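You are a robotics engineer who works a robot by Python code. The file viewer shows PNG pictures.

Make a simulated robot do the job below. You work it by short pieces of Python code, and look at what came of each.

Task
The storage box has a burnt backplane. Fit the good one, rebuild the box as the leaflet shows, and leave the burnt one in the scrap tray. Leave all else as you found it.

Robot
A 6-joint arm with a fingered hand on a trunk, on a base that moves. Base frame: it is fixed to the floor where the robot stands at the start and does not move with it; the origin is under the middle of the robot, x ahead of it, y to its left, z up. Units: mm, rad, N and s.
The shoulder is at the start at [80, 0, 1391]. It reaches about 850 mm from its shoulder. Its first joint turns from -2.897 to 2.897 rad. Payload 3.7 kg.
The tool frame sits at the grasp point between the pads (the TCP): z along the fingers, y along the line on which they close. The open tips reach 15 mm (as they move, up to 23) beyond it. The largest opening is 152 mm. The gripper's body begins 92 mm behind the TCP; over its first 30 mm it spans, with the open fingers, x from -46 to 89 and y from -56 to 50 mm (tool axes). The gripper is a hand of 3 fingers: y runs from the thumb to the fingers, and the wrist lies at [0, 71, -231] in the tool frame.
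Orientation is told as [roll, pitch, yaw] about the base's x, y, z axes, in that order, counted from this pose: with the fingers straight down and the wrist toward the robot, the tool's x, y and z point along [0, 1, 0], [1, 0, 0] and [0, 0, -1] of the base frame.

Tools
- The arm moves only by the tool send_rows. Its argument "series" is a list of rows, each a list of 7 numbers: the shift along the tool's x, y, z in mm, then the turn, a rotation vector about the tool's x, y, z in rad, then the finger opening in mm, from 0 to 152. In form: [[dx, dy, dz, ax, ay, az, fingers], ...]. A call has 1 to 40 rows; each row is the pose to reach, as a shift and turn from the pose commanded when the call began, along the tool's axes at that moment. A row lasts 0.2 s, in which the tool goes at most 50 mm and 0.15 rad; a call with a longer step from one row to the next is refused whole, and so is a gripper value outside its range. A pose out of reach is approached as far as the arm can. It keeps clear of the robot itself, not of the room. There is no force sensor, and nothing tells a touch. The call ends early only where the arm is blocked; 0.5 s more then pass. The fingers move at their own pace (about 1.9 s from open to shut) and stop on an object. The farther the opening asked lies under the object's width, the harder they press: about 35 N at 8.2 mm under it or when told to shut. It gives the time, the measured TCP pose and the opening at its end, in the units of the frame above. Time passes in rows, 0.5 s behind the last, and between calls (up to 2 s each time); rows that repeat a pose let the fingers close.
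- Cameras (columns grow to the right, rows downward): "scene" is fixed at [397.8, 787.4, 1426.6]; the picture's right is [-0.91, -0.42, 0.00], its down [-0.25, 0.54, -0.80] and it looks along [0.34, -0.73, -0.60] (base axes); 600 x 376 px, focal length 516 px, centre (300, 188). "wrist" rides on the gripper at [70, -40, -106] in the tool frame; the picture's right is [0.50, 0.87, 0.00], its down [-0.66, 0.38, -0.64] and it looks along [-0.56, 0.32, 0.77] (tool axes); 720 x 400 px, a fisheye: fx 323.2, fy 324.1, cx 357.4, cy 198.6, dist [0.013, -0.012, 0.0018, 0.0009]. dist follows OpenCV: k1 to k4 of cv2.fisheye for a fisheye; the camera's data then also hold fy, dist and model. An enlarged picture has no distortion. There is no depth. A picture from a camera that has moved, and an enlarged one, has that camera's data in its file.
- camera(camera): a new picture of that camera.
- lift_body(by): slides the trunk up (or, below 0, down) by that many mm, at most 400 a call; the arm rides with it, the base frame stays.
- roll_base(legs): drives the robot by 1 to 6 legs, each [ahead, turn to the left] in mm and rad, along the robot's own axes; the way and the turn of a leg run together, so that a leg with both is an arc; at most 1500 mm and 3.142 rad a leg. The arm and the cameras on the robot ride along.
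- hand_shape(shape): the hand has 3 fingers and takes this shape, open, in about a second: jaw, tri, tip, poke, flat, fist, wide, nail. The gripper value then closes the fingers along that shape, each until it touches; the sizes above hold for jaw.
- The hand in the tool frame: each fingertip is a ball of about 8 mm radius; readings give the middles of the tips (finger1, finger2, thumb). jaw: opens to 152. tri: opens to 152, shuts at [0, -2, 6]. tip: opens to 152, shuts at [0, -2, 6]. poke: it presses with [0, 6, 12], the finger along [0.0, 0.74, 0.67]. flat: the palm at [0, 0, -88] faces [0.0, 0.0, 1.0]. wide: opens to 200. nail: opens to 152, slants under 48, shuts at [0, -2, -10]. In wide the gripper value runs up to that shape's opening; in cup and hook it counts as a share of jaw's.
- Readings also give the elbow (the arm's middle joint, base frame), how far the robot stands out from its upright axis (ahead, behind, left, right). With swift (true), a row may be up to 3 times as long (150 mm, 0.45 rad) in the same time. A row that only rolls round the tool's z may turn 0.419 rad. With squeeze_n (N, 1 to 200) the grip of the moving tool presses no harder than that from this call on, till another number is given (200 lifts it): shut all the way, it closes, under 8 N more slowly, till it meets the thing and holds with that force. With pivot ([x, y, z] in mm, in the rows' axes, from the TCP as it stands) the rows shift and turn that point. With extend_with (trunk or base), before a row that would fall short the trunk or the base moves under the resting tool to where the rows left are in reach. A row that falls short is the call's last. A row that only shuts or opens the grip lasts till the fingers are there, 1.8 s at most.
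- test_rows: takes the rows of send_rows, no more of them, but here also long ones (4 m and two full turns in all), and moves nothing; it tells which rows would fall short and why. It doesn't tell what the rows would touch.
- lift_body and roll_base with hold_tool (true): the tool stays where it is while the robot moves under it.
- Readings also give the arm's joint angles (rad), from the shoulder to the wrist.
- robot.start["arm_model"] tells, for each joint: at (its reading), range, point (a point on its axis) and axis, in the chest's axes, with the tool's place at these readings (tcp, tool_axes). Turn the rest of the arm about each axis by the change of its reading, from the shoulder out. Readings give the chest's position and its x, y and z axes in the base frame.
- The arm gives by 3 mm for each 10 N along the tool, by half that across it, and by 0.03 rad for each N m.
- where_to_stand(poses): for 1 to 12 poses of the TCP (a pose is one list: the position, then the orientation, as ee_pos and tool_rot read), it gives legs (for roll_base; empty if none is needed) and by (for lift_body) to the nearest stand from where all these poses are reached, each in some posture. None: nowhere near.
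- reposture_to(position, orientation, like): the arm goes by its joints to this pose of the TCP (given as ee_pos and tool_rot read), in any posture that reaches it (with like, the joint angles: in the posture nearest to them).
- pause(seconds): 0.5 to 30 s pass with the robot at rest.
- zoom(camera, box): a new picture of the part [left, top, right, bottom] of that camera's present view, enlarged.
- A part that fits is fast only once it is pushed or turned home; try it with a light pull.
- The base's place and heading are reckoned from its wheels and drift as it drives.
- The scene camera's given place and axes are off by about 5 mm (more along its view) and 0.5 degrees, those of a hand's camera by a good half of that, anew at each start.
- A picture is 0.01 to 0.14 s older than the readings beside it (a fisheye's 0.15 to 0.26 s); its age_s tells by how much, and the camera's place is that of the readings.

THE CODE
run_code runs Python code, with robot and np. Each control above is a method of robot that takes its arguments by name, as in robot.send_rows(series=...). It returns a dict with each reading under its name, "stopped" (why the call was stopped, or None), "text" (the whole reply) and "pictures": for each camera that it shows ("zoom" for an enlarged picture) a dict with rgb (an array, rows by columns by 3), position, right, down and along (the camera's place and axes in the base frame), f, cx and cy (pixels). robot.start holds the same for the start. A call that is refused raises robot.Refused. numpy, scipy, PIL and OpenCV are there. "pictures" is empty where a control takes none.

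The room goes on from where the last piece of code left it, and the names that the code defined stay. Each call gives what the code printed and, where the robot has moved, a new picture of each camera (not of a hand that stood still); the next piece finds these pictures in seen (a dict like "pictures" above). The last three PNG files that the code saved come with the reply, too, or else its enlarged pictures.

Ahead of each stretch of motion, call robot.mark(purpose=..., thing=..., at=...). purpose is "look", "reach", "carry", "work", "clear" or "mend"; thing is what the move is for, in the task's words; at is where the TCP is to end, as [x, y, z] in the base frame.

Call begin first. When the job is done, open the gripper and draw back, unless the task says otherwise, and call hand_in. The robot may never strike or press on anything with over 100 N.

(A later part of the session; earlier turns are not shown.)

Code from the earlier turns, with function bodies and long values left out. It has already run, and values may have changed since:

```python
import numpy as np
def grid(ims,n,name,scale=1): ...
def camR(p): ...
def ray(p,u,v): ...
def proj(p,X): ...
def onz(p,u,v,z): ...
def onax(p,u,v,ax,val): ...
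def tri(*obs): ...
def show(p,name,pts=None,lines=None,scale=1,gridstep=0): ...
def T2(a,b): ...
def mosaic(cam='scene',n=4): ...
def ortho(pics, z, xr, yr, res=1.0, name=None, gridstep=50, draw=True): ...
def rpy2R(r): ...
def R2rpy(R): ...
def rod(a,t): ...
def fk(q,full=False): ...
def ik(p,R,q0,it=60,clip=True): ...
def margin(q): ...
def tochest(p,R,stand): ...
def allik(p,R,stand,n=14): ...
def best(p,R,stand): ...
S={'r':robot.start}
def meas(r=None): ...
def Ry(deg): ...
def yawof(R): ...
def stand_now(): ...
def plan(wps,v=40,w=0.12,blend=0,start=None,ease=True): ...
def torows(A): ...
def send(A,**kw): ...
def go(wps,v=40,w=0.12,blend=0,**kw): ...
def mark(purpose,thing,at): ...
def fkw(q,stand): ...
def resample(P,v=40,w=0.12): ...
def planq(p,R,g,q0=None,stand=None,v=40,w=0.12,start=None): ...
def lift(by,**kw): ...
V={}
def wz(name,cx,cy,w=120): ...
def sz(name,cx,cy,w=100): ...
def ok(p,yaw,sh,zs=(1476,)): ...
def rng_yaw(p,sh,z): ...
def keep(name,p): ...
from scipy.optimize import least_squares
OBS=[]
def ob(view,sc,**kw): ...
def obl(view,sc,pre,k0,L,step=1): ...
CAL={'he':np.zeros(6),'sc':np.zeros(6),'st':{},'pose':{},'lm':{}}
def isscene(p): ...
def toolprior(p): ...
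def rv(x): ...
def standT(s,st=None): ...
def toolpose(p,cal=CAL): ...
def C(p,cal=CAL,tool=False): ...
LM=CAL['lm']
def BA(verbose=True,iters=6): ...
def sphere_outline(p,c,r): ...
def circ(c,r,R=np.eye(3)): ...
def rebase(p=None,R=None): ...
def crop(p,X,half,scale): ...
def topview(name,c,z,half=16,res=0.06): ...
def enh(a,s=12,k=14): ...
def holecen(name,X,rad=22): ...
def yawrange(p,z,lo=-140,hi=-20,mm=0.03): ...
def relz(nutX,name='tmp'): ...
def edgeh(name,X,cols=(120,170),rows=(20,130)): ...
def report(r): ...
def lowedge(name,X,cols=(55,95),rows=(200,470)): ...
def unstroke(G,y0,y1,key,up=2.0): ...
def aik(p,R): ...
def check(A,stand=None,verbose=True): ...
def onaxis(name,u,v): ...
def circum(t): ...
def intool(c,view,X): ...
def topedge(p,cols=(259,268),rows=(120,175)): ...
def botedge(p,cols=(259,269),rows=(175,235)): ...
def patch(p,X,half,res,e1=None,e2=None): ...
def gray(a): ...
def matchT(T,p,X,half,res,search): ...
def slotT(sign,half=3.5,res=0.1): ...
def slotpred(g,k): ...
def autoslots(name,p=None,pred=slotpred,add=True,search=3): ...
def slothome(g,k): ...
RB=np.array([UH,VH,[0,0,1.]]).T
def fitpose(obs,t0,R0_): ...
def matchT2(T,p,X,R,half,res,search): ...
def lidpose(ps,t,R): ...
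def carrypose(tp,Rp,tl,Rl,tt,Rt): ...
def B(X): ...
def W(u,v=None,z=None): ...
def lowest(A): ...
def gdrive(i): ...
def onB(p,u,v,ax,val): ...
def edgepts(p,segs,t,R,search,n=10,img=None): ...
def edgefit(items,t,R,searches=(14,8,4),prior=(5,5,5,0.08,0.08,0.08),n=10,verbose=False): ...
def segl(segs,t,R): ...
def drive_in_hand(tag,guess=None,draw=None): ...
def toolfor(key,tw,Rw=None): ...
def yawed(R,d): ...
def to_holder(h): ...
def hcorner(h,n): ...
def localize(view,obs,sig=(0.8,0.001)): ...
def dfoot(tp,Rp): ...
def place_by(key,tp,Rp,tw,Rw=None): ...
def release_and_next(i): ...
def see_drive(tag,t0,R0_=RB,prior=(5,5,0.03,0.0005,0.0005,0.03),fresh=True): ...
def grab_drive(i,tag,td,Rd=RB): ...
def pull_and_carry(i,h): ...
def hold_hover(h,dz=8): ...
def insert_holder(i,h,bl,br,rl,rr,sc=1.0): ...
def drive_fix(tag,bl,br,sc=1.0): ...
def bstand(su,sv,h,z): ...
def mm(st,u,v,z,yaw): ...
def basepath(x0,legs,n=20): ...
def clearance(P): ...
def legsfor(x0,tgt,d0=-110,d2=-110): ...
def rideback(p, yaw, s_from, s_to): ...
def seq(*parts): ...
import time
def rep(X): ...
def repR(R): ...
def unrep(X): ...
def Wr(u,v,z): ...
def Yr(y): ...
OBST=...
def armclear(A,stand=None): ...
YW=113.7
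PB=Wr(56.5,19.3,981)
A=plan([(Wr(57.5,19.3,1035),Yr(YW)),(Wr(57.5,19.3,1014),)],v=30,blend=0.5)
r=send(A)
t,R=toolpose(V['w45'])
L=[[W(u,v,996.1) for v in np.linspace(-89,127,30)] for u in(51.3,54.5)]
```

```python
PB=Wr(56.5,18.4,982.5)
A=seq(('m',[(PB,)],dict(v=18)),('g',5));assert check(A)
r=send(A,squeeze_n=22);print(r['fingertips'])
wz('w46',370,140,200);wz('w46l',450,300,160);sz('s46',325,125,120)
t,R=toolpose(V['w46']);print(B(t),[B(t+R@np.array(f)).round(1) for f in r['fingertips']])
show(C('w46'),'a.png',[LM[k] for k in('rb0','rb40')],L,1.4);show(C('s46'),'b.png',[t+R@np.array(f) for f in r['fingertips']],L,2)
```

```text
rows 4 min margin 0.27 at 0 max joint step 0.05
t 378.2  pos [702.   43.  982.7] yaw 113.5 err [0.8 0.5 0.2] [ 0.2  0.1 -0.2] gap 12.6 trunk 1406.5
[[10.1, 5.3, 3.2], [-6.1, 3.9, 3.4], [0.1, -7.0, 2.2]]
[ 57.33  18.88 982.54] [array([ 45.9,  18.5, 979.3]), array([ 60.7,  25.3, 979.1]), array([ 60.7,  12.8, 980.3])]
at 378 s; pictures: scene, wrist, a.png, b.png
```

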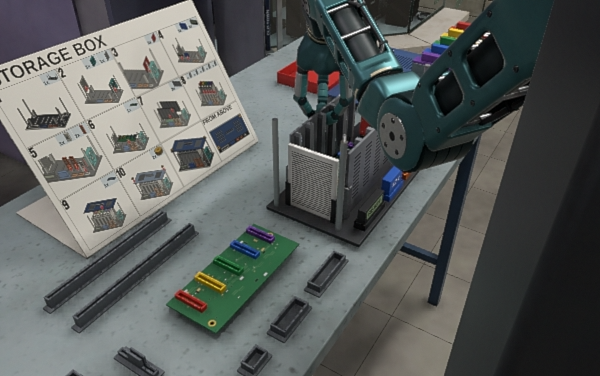

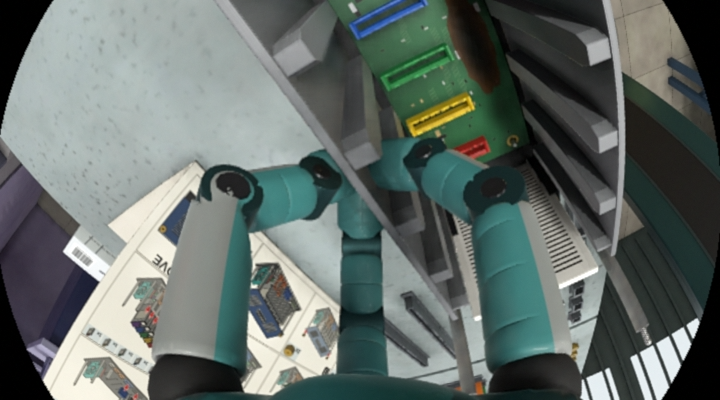

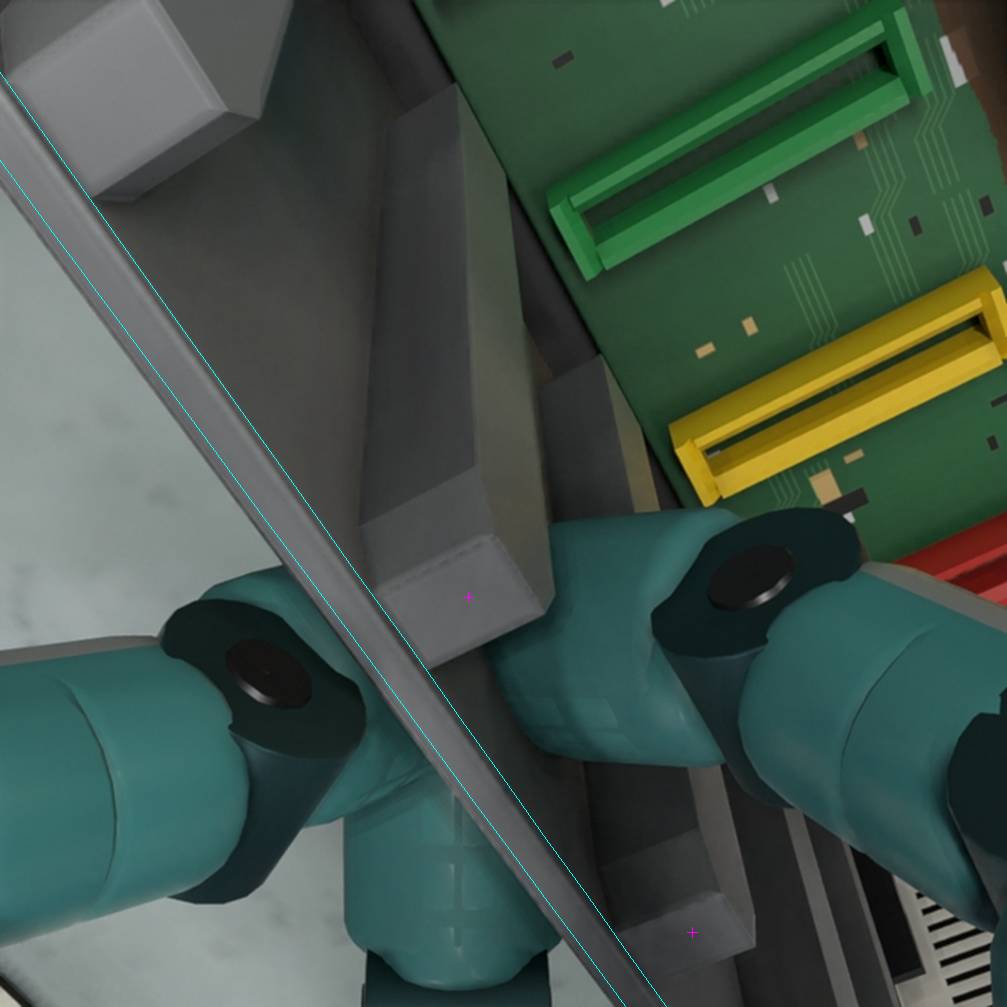

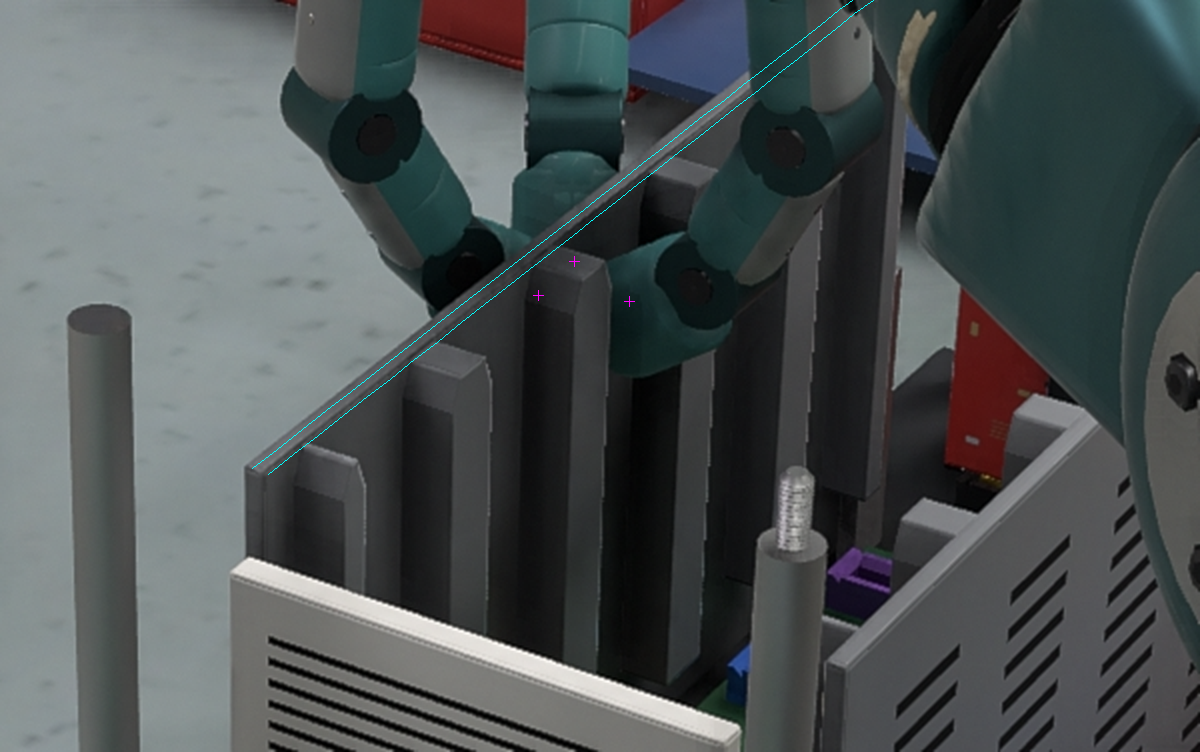

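```python
HFAR=199.5;HNEAR=139.5;HVC=399.6
mark('carry','back wall',Wr(HFAR+3.6,HVC,975))
p0=S['cmd'][0].copy()
r=send([(p0+[0,0,d],S['cmd'][1],5) for d in(3,9,16,20)]);print(r['fingertips'])
wz('w47',370,140,200);sz('s47',315,160,170)
t,R=toolpose(V['w47']);print(B(t))
L=[[W(u,v,996.1+20) for v in np.linspace(-89,127,30)] for u in(51.3,54.5)]
show(C('w47'),'a.png',[LM[k]+[0,0,20] for k in('rb0','rb40')],L,1.2);show(C('s47'),'b.png',[LM[k] for k in('postBL','studL','fwL')],L,2)
```

```text
t 379.9  pos [ 702.5   42.2 1001.8] yaw 113.5 err [ 1.3 -0.3 -0.7] [ 0.2  0.1 -0.2] gap 12.6 trunk 1406.5
[[10.1, 5.3, 3.2], [-6.1, 2.1, 2.8], [0.1, -7.0, 2.2]]
[  58.02   18.48 1002.15]
at 380 s; pictures: scene, wrist, a.png, b.png
```

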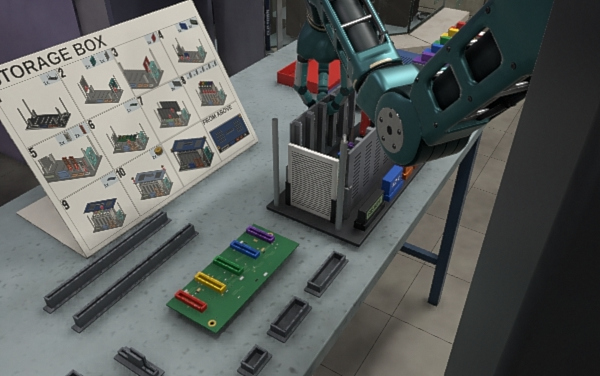

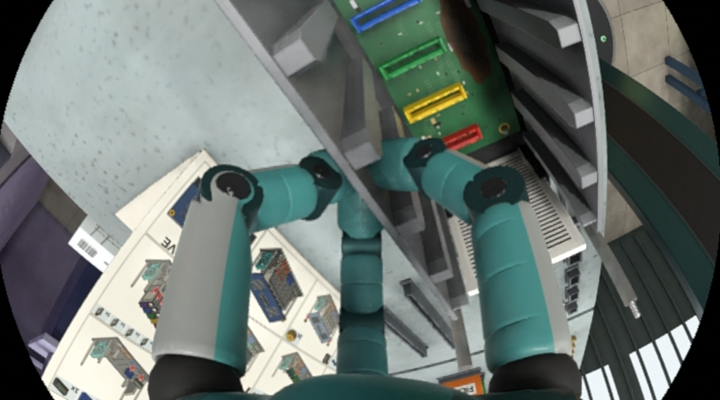

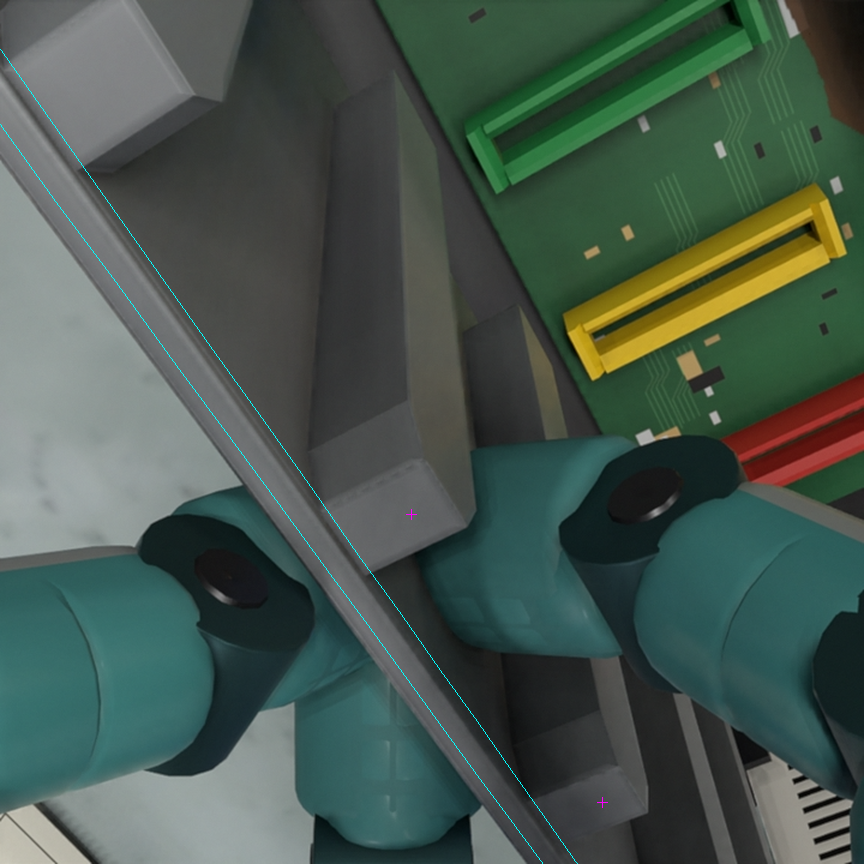

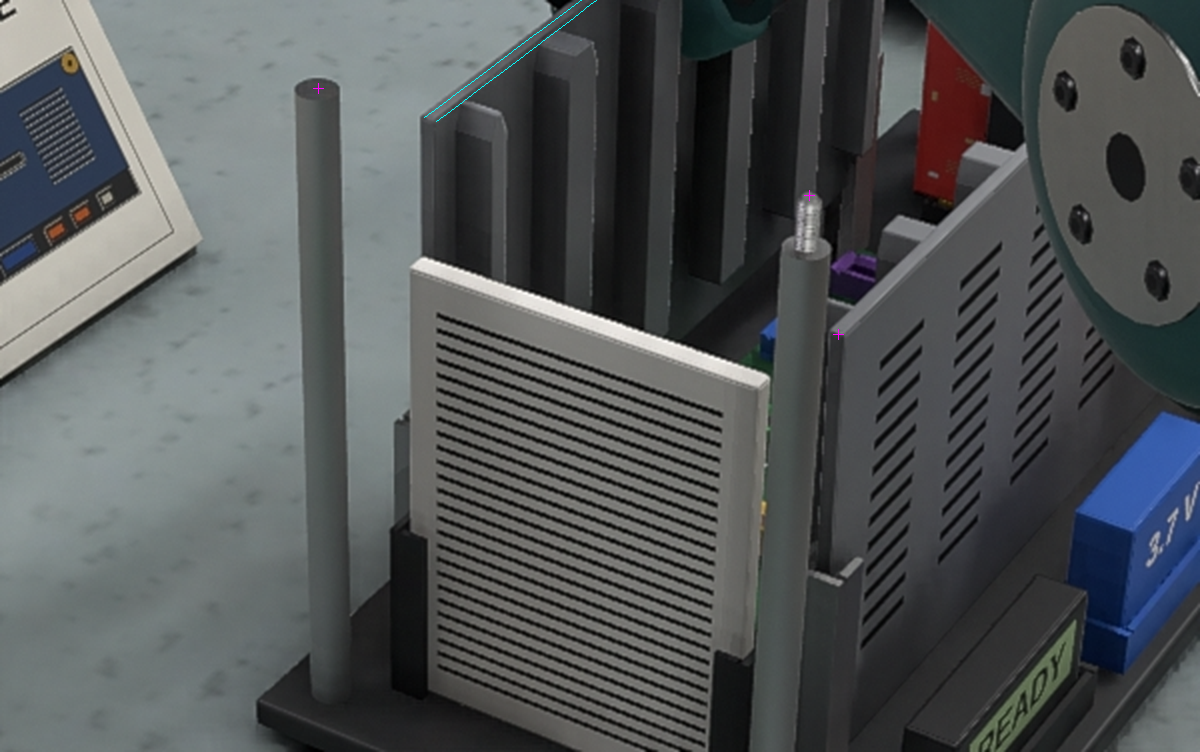

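```python
print(B(onB(C('s47'),820/2,578/2,1,131)).round(1) if 0 else onB(C('s47'),820/2,578/2,1,131).round(1))
Rw=S['cmd'][1]
A=seq(('m',[(p0+[0,0,62],),(p0+[0,0,90],)],dict(v=22)),)
A=plan([(p0+[0,0,90],),(Wr(128,30,1076),),(Wr(160,220,1060),),(Wr(203.5,398.7,1020),),(Wr(203.5,398.7,1006),)],v=30,blend=0.4)
assert check(A);print(armclear(A));print([B(a[0]).round().tolist() for a in A[:8]])
r=send(A);print(r['fingertips'])
keep('w48full',robot.camera(camera='wrist')['pictures']['wrist']);sz('s48',120,230,220)
show(V['s48'],'b.png',scale=2.5)
```

```text
[-54.5 131.  933.4]
rows 20 min margin 0.22 at 2 max joint step 0.13
(132, 0, (-60.5, 161.6, 1050), [-179.0, 206.0, 1134.0])
[[58.0, 17.0, 1016.0], [58.0, 17.0, 1041.0], [61.0, 18.0, 1068.0], [85.0, 22.0, 1074.0], [114.0, 26.0, 1075.0], [132.0, 42.0, 1075.0], [137.0, 71.0, 1072.0], [142.0, 100.0, 1070.0]]
t 384.3  pos [ 890.1  405.  1003.9] yaw 113.5 err [ 1.3  0.5 -2.1] [ 0.1  0.  -0.2] gap 12.6 trunk 1406.5
[[10.1, 5.3, 3.2], [-5.7, 3.3, 1.3], [0.1, -7.0, 2.2]]
at 384 s; pictures: scene, wrist, b.png
```

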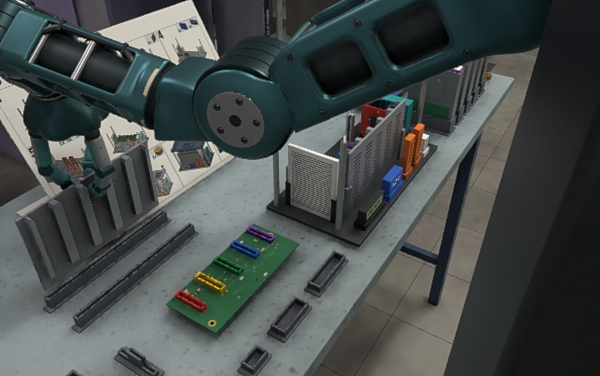

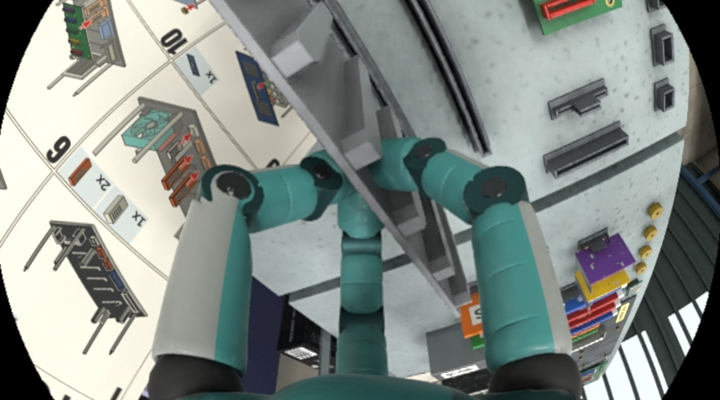

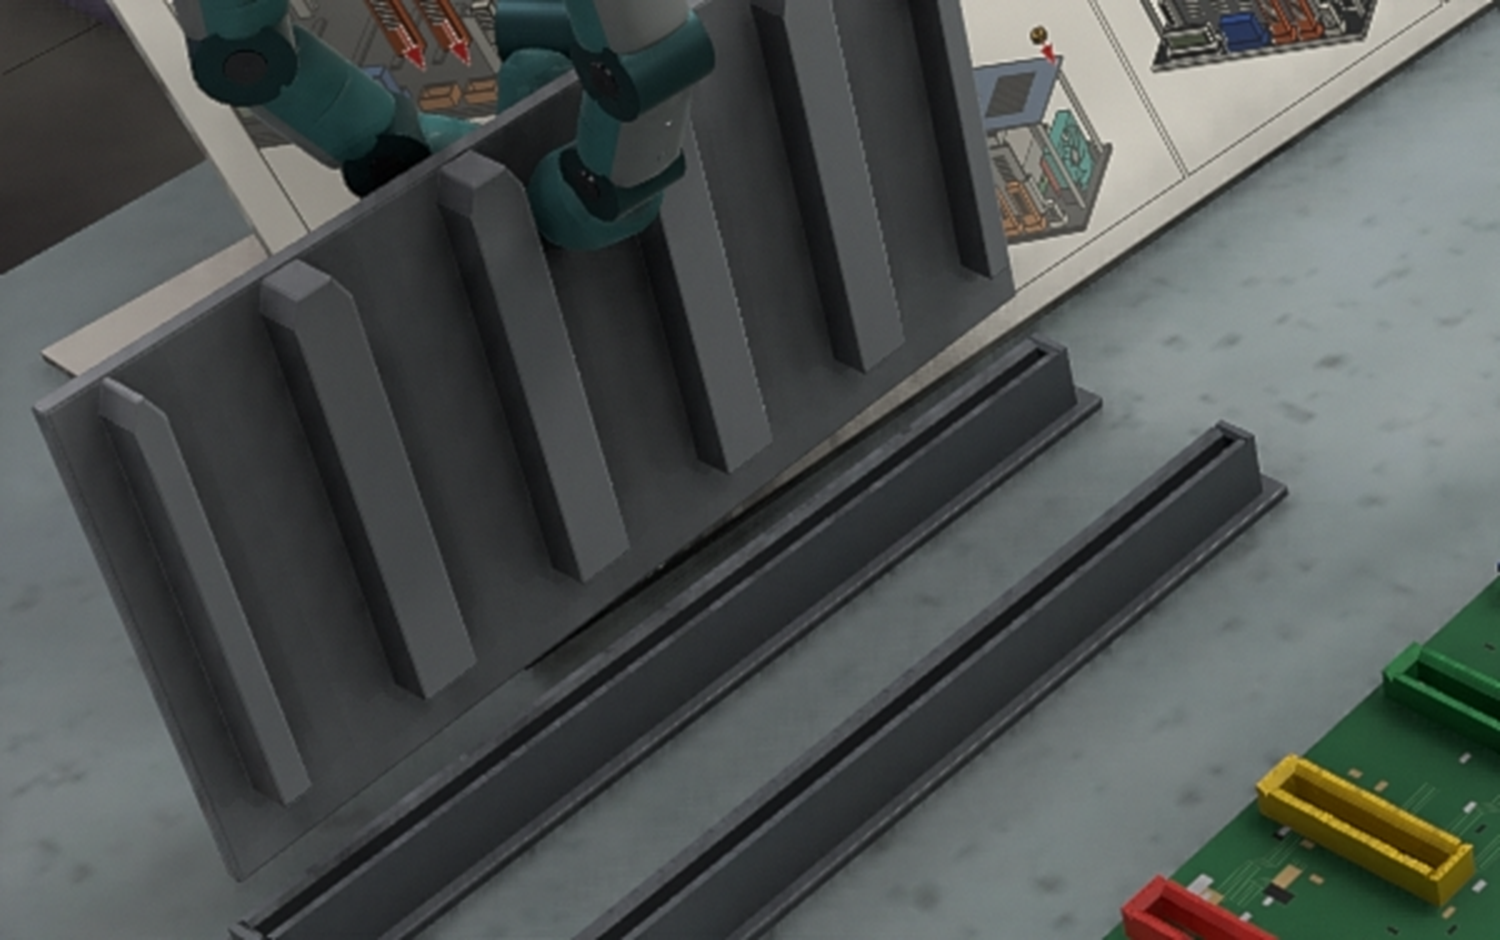

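```python
sz('s48L',50,295,60);sz('s48R',160,212,60);sz('s48T',30,218,60);sz('s48U',140,150,60)
wz('w48',370,140,200);wz('w48b',385,75,130)
grid([V[n] for n in('s48L','s48R','s48T','s48U')],2,'a.png',1.5)
hl=[[W(u,v,881.3) for v in np.linspace(287,512,30)] for u in(194.3,204.6)]
grid([V['w46']['rgb'],V['w48']['rgb'],show(C('w48b'),None,None,hl)],3,'b.png',0.9)
```

```text
at 384 s; pictures: a.png, b.png
```

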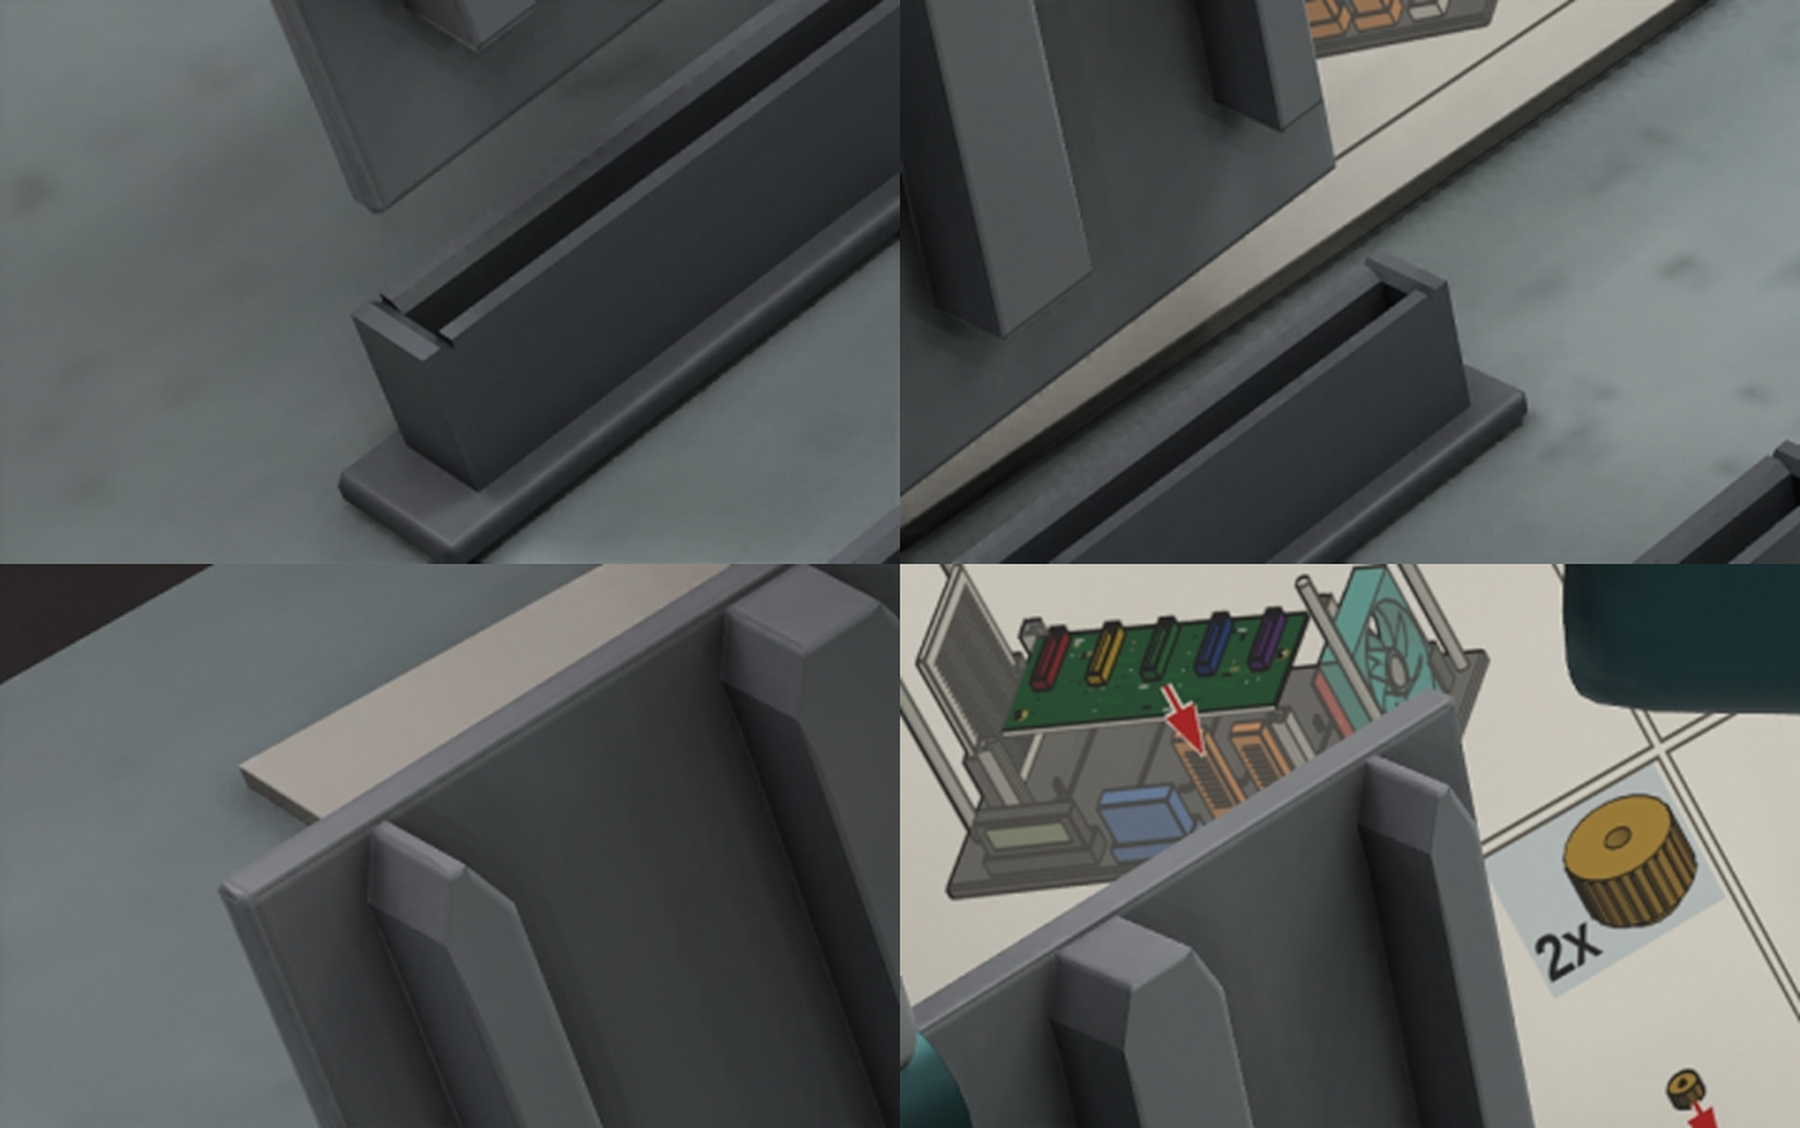

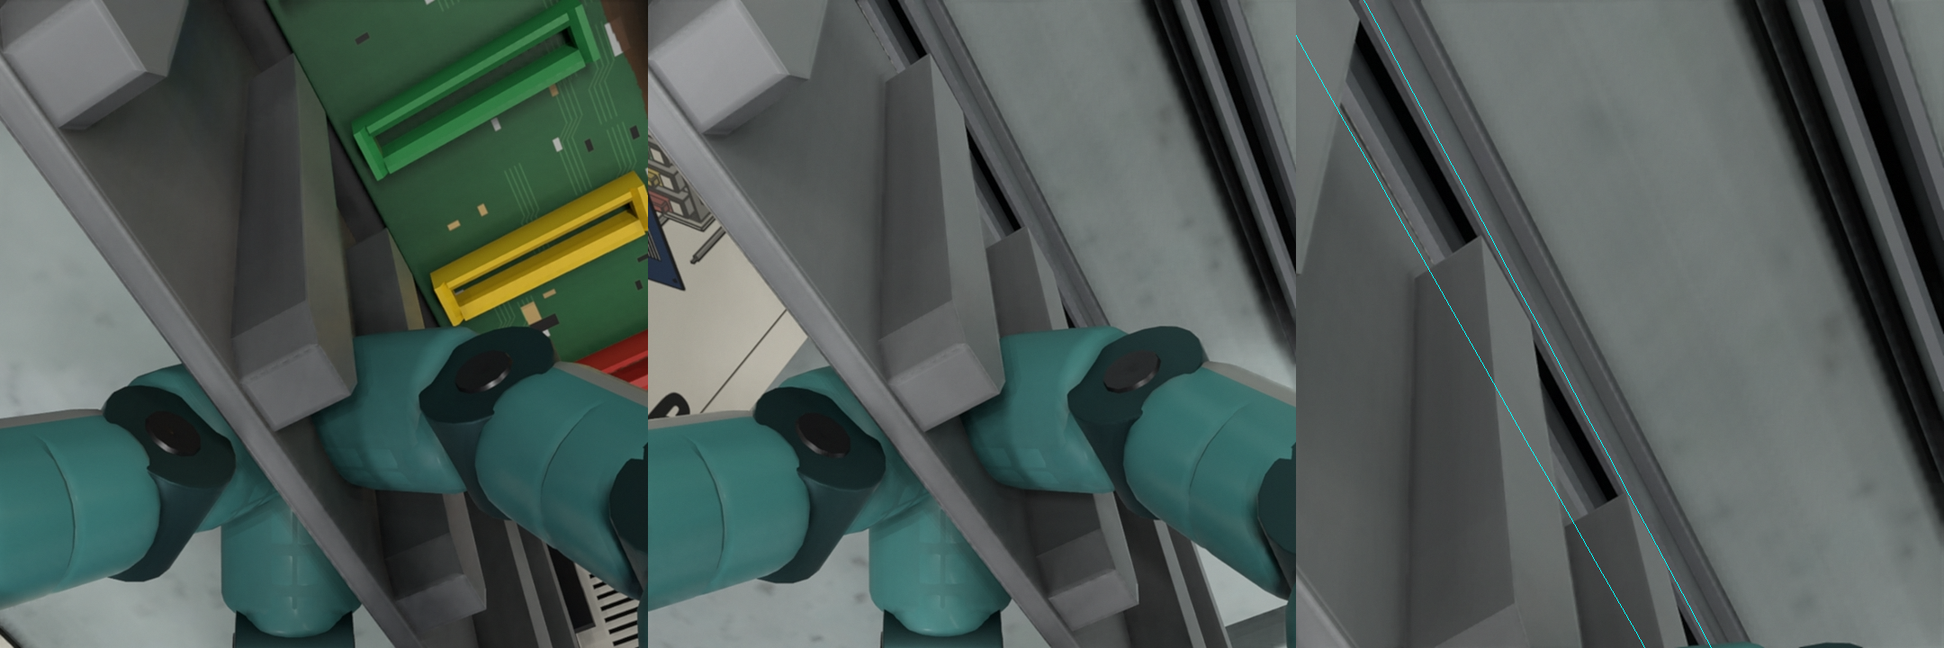

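```python
ob('s48L',1.5,fLB=(353,315),fLF=(426,361));ob('s48R',1.5,fRB=(489,254),fRF=(547,282))
picks=[('s48L',1.5,(379,213),lambda d:(-1.5,d[0],-d[1])),('s48L',1.5,(356,199),lambda d:(1.5,d[0],-d[1])),('s48R',1.5,(436,167),lambda d:(-1.5,-d[0],-d[1])),
('s48T',1.5,(232,328),lambda d:(0,d[0],0)),('s48U',1.5,(544,129),lambda d:(0,-d[0],0)),
('s48R',1.5,(103,337),lambda d:(-d[3],-60+d[4],-d[2])),('s48R',1.5,(191,271),lambda d:(-d[3],-60-d[4],-d[2])),
('s48',2.5,(584,583),lambda d:(-d[3],20+d[4],-d[2])),('s48',2.5,(629,547),lambda d:(-d[3],20-d[4],-d[2])),('s48',2.5,(729,473),lambda d:(-d[3],-20+d[4],-d[2])),('s48',2.5,(427,698),lambda d:(-d[3],60+d[4],-d[2])),
('w48',.9,(282,56),lambda d:(-d[3],-20-d[4],-d[2])),('w48',.9,(315,113),lambda d:(-d[3],-20+d[4],-d[2])),('w48',.9,(380,227),lambda d:(-d[3],20-d[4],-d[2])),
('w48',.9,(314,345),lambda d:(-d[3],-20-d[5],0)),('w48',.9,(350,394),lambda d:(-d[3],-20+d[5],0)),('w48',.9,(141,74),lambda d:(-d[3],-60+d[5],0)),('w48',.9,(1134-648,592),lambda d:(-d[3],20+d[5],0))]
def fw_(x):
    R=RB@rv(x[3:6]);t=W(x[:3])
    return np.concatenate([proj(C(v),t+R@np.array(m(x[6:])))-np.array(uv)/s for v,s,uv,m in picks])
s_=least_squares(fw_,[199.5,399.6,1018,0,0,0,108,125,105,13,6.5,5],x_scale=[1]*3+[.01]*3+[1]*6,loss='soft_l1');x_=s_.x
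print(x_[:3].round(1),np.degrees(x_[3:6]).round(2),x_[6:].round(1),s_.fun.round(1))
WD=x_[6:].copy();tW,RW=W(x_[:3]),RB@rv(x_[3:6])
print([B(tW+RW@[0,s*WD[0],-WD[1]]).round(1) for s in(1,-1)])
for v,k in(('s48L','fLB'),('s48L','fLF'),('s48R','fRB'),('s48R','fRF')):
    o=[o for o in OBS if o[0]==v and o[1]==k][0];print(k,B(onz(C(v),o[2],o[3],881.2)).round(1))
print('slot L',[B(onz(C('s48L'),u/1.5,v/1.5,879)).round(1) for u,v in((405,314),(439,333))],'R',[B(onz(C('s48R'),u/1.5,v/1.5,879)).round(1) for u,v in((483,281),(510,294))])
t,R=toolpose(V['w48']);print(B(t),RB.T@(tW-t))
```

```text
[ 202.8  399.9 1017.8] [-0.59 -1.3   0.95] [109.1 124.5 102.9  14.2   6.3   3.7] [-0.7 -0.1  0.2  0.1  0.4  0.1  0.   0.1 -0.4  1.2  8.   0.3  9.2 -0.4  2.2 -0.3  3.   0.1  2.4  0.3  2.4  0.5 -0.6  0.7 -0.4  2.6 -1.4  2.   3.9
 -0.6 -0.5 -1.2 -2.4  0.9  3.3 12.5]
[array([203.9, 507.7, 892.2]), array([207.5, 289.6, 894.5])]
fLB [204.9 512.1 881.2]
fLF [194.6 512.  881.2]
fRB [203.8 286.6 881.2]
fRF [194.9 286.7 881.2]
slot L [array([203.2, 508.6, 879. ]), array([198.7, 508.4, 879. ])] R [array([203.2, 288.7, 879. ]), array([199. , 288.7, 879. ])]
[ 205.01  399.49 1004.05] [-2.16  0.45 13.77]
at 384 s; pictures: none, as the robot has not moved
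```

```python
def lineres(p,X1,X2,uv):
    a,b=proj(p,X1),proj(p,X2);d=(b-a)/np.linalg.norm(b-a);return (np.array(uv)-a)@np.array([-d[1],d[0]])
pk=[p for i,p in enumerate(picks) if i not in(5,6,17)]
def fw_(x):
    R=RB@rv(x[3:6]);t=W(x[:3]);d=x[6:]
    r=[proj(C(v),t+R@np.array(m(d)))-np.array(uv)/s for v,s,uv,m in pk]
    r.append([2*lineres(C('w48b'),t+R@[-1.5,-60,-d[1]],t+R@[-1.5,0,-d[1]],np.array(uv)/.9) for uv in((44,106),(135,262))])
    return np.concatenate(r)
s_=least_squares(fw_,x_,x_scale=[1]*3+[.01]*3+[1]*6,loss='soft_l1');x_=s_.x
print(x_[:3].round(1),np.degrees(x_[3:6]).round(2),x_[6:].round(1),s_.fun.round(1))
WD=x_[6:].copy();tW,RW=W(x_[:3]),RB@rv(x_[3:6])
print([B(tW+RW@[0,s*WD[0],-WD[1]]).round(1) for s in(1,-1)])
def wlines(t,R,d=None):
    d=WD if d is None else d
    return [[t+R@[-1.5,v,z] for v in np.linspace(-d[0],d[0],20)] for z in(0,-d[1])]
show(C('w48b'),'a.png',None,hl+wlines(tW,RW),1.5);show(V['w48b'],'b.png',scale=1.5)
```

```text
[ 200.7  399.6 1018.4] [-0.44 -1.    0.46] [109.8 123.6 103.6  11.9   6.2   3.8] [-0.3  0.1  0.8  0.2 18.9 -0.1  0.9 -0.2 19.   2.3  2.3 -0.2  3.1  0.4  3.   0.7  2.   0.1  2.5 -0.6  1.7  1.1 -0.2  2.   2.3 -0.  -0.9  2.2 -0.7
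  0.5 -0.2 -1.3]
[array([202. , 508.4, 894. ]), array([203.8, 288.9, 895.7])]
at 384 s; pictures: a.png, b.png
```

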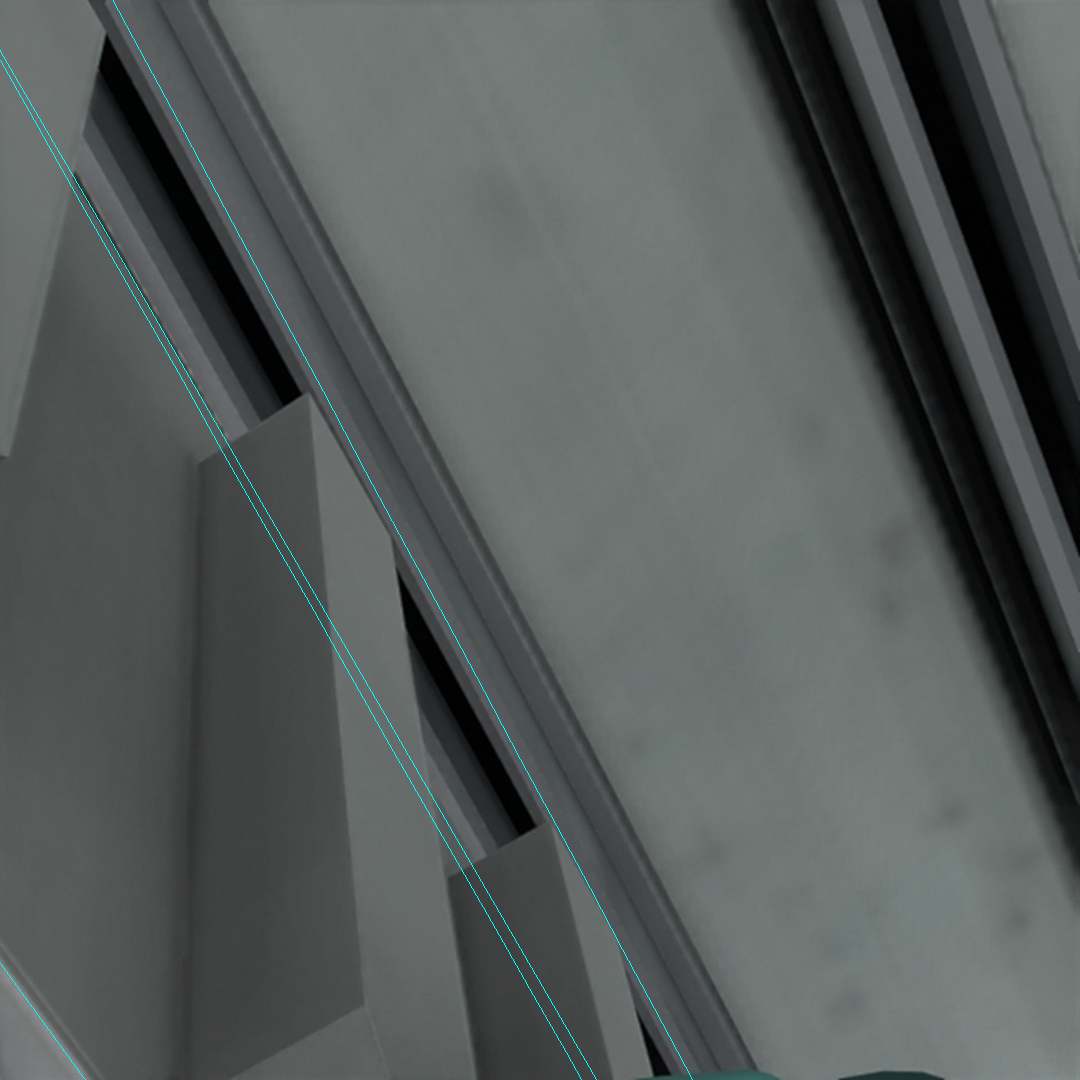

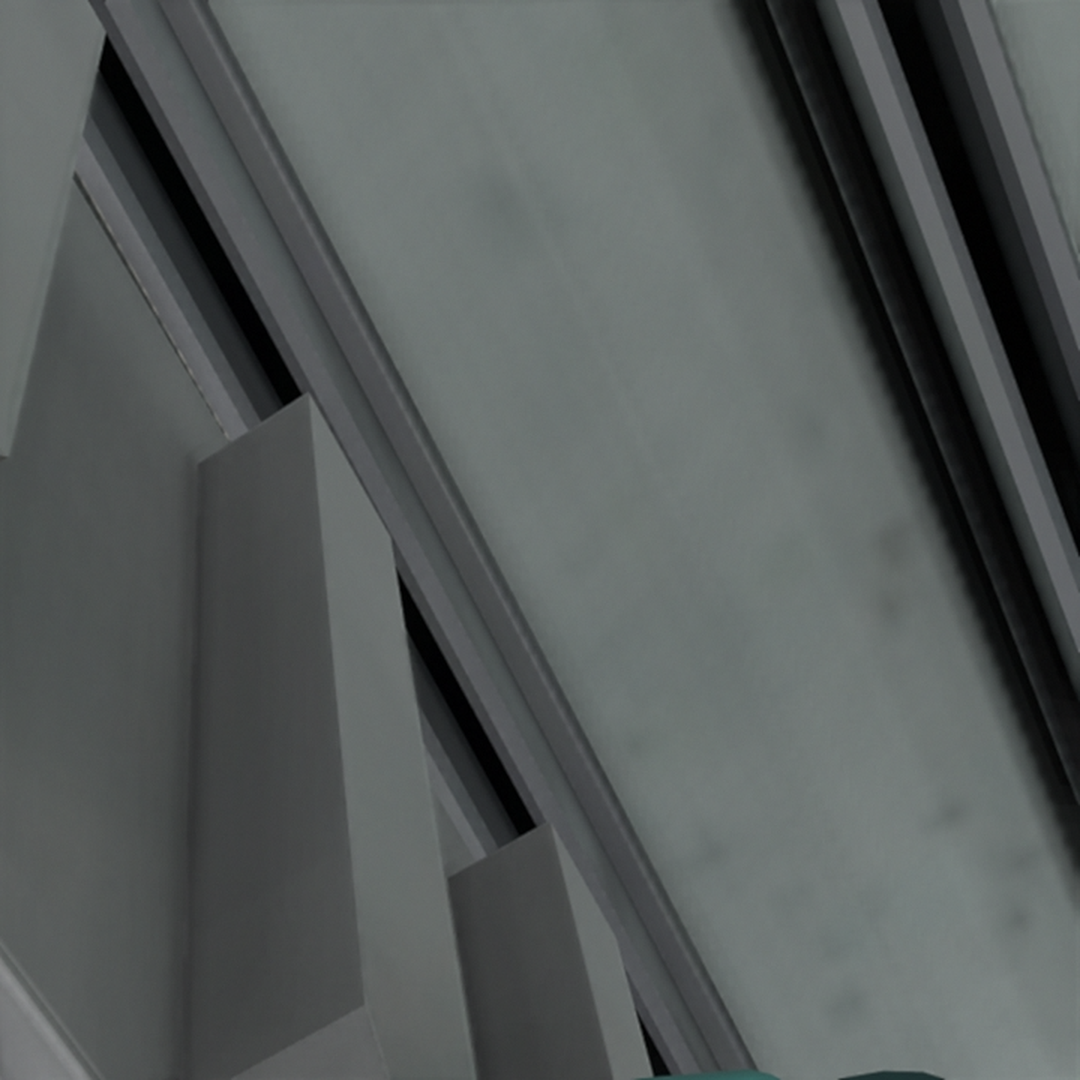

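```python
def moveobj(tb,Rb,tb2,Rb2):
    """commanded tool pose that takes a held thing's frame (REF coords) from (tb,Rb) to (tb2,Rb2)"""
    pc,Rc=S['cmd'];D=repR(Rb2)@repR(Rb).T
    return rep(tb2)+D@(pc-rep(tb)),D@Rc
Rb=RB@rv(np.radians([-0.5,-1.1,0.65]));tb=W(203.3,398.9,894.3)
p,R=moveobj(tb,Rb,W(199.7,399.3,884),RB)
r=send(plan([(p,R)],v=8))
def wallviews(tag,hu):
    X=[W(hu,508,884),W(hu,290,884)];uv=proj(C('s48L'),X) if 0 else proj(C('s41'),X)
    sz('s%sL'%tag,*uv[0],50);sz('s%sR'%tag,*uv[1],50);wz('w%sb'%tag,385,75,130)
    grid([V['s%sL'%tag],V['s%sR'%tag]],2,'a.png',1.5)
    hl=[[W(u,v,881.3) for v in np.linspace(287,512,30)] for u in(hu-5.15,hu+5.15)]
    grid([V['w%sb'%tag]['rgb'],show(C('w%sb'%tag),None,None,hl)],2,'b.png',1.3)
wallviews('49',HFAR)
```

```text
t 385.1  pos [889.7 404.7 994.2] yaw 112.9 err [ 2.4  0.7 -1.5] [-0.3  0.2 -0.1] gap 12.6 trunk 1406.5
at 385 s; pictures: scene, wrist, a.png, b.png
```

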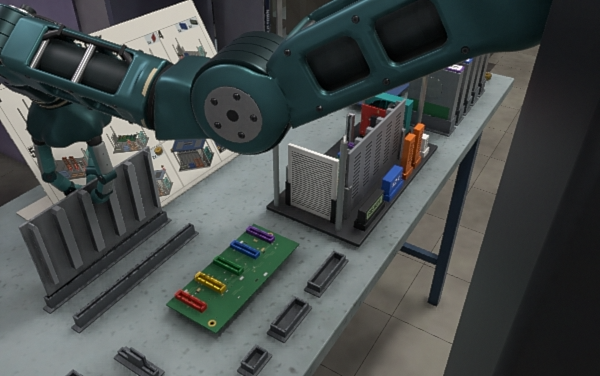

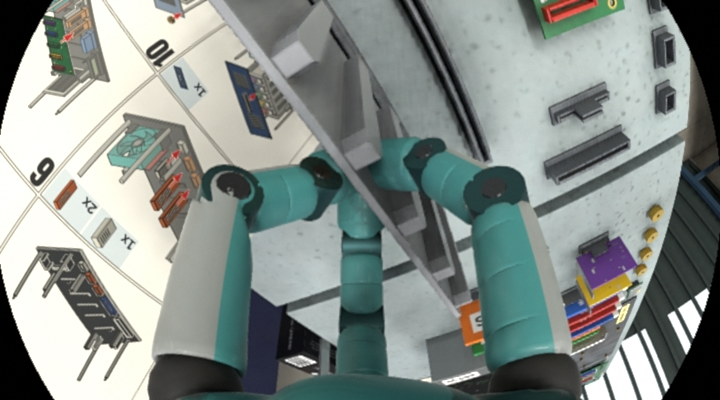

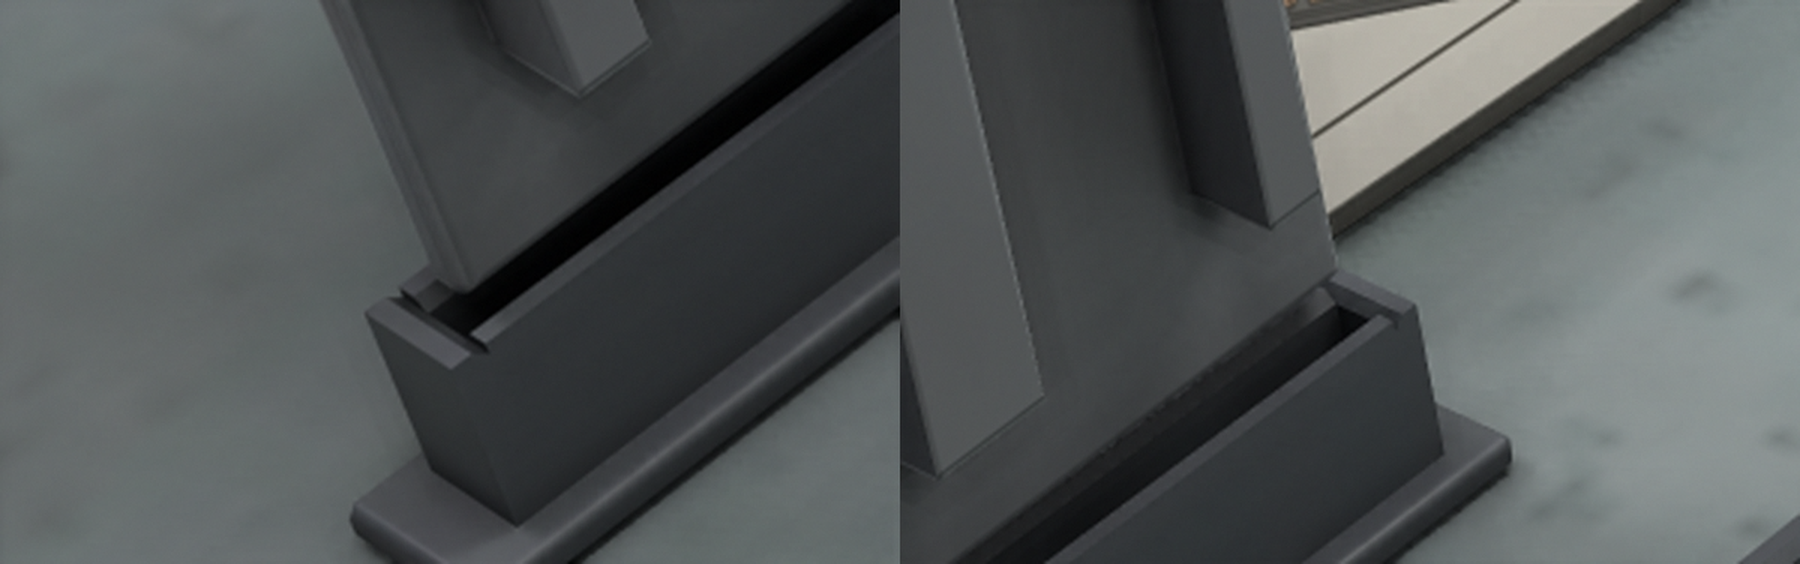

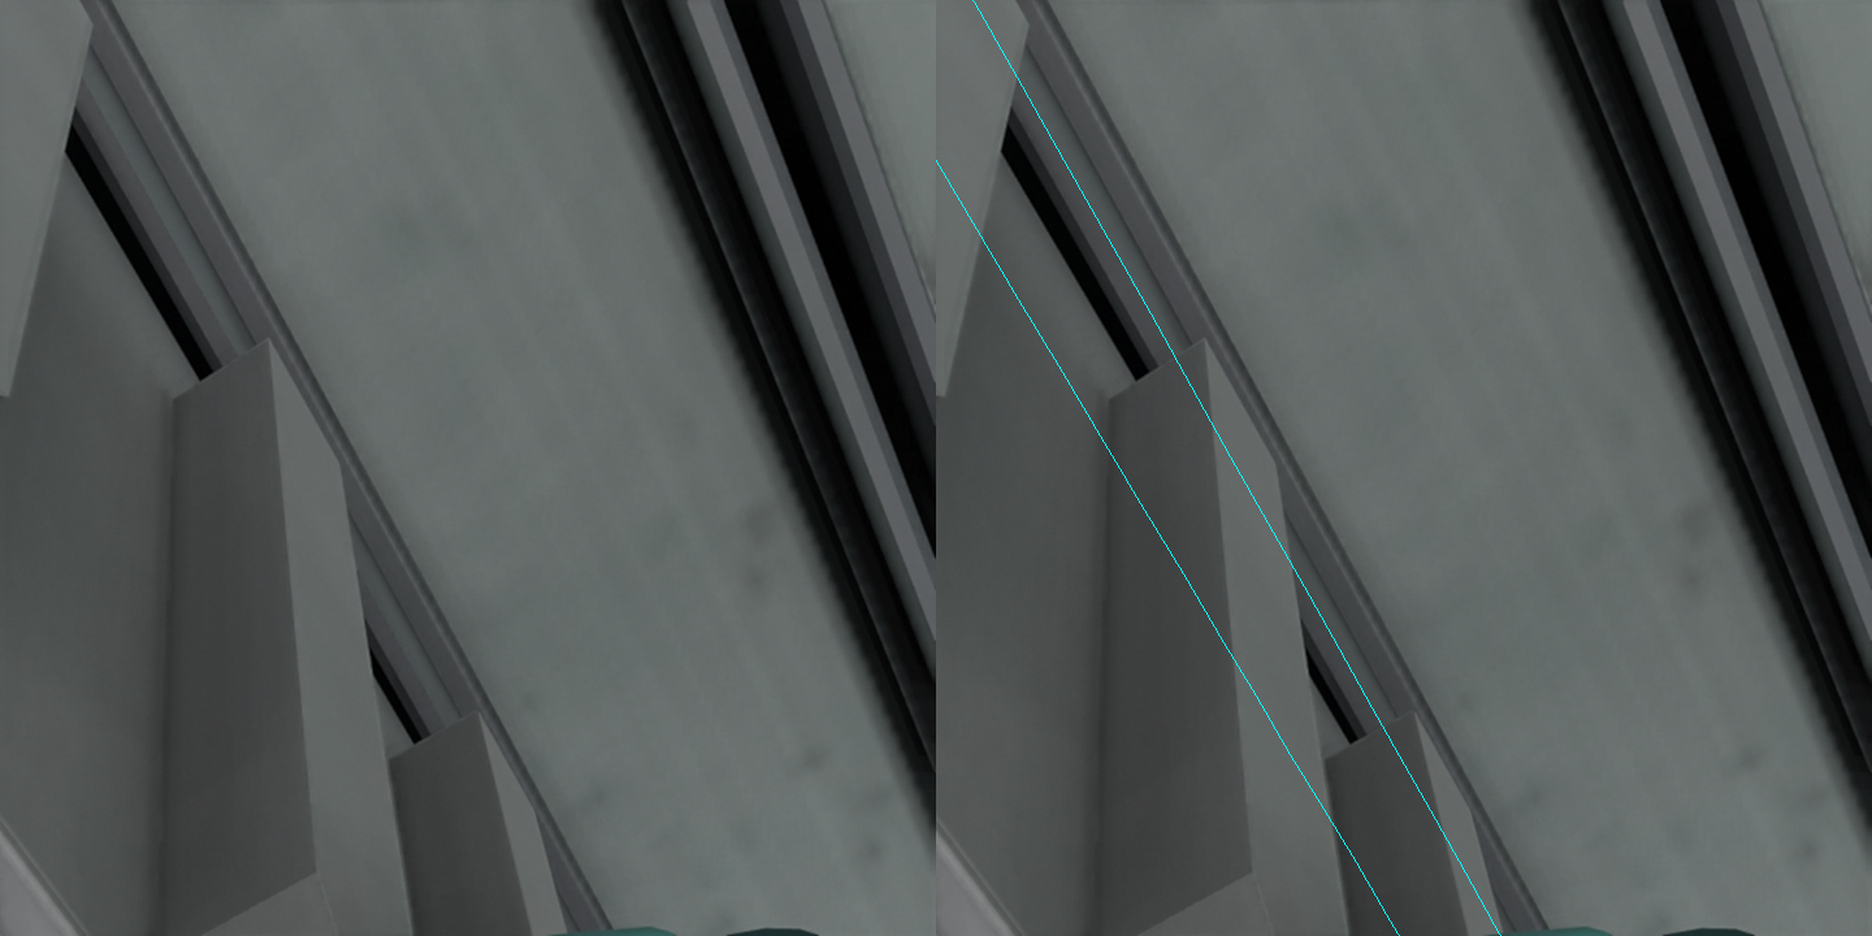

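```python
print(onB(C('s49L'),469/1.5,294/1.5,0,198.3).round(1),onB(C('s49R'),438/1.5,273/1.5,0,199.2).round(1))
print('slot ends',onB(C('s49L'),472/1.5,337/1.5,0,197.4).round(1),onB(C('s49R'),471/1.5,320/1.5,0,197.4).round(1),'foot',onB(C('s49L'),517/1.5,525/1.5,0,194.4).round(1))
```

```text
[198.3 507.5 882.9] [199.2 291.3 886.2]
slot ends [197.4 508.9 880. ] [197.4 290.1 880.6] foot [194.4 512.4 863.8]
at 385 s; pictures: none, as the robot has not moved
```

```python
tb=W(200.3,399.4,884.3);Rb=RB@rv(np.radians([-0.45,0,0.35]))
p1,R1=moveobj(tb,Rb,W(199.7,399.5,880),RB);p2=p1-[0,0,16.5]
r=send([(p1,R1,5),(p1-[0,0,4],R1,5),(p1-[0,0,10],R1,5),(p1-[0,0,14.5],R1,5),(p2,R1,5)]);print(r['fingertips'])
wallviews('50',HFAR);wz('w50',370,140,200);grid([V['w48'],V['w50']],2,'b.png')
```

```text
t 386.4  pos [889.4 404.9 974.6] yaw 112.5 err [ 2.8  1.6 -0.3] [-0.1 -0.1 -0.3] gap 12.6 trunk 1406.5
[[10.1, 5.3, 3.2], [-5.7, 3.3, 1.3], [0.1, -7.0, 2.2]]
at 386 s; pictures: scene, wrist, a.png, b.png
```

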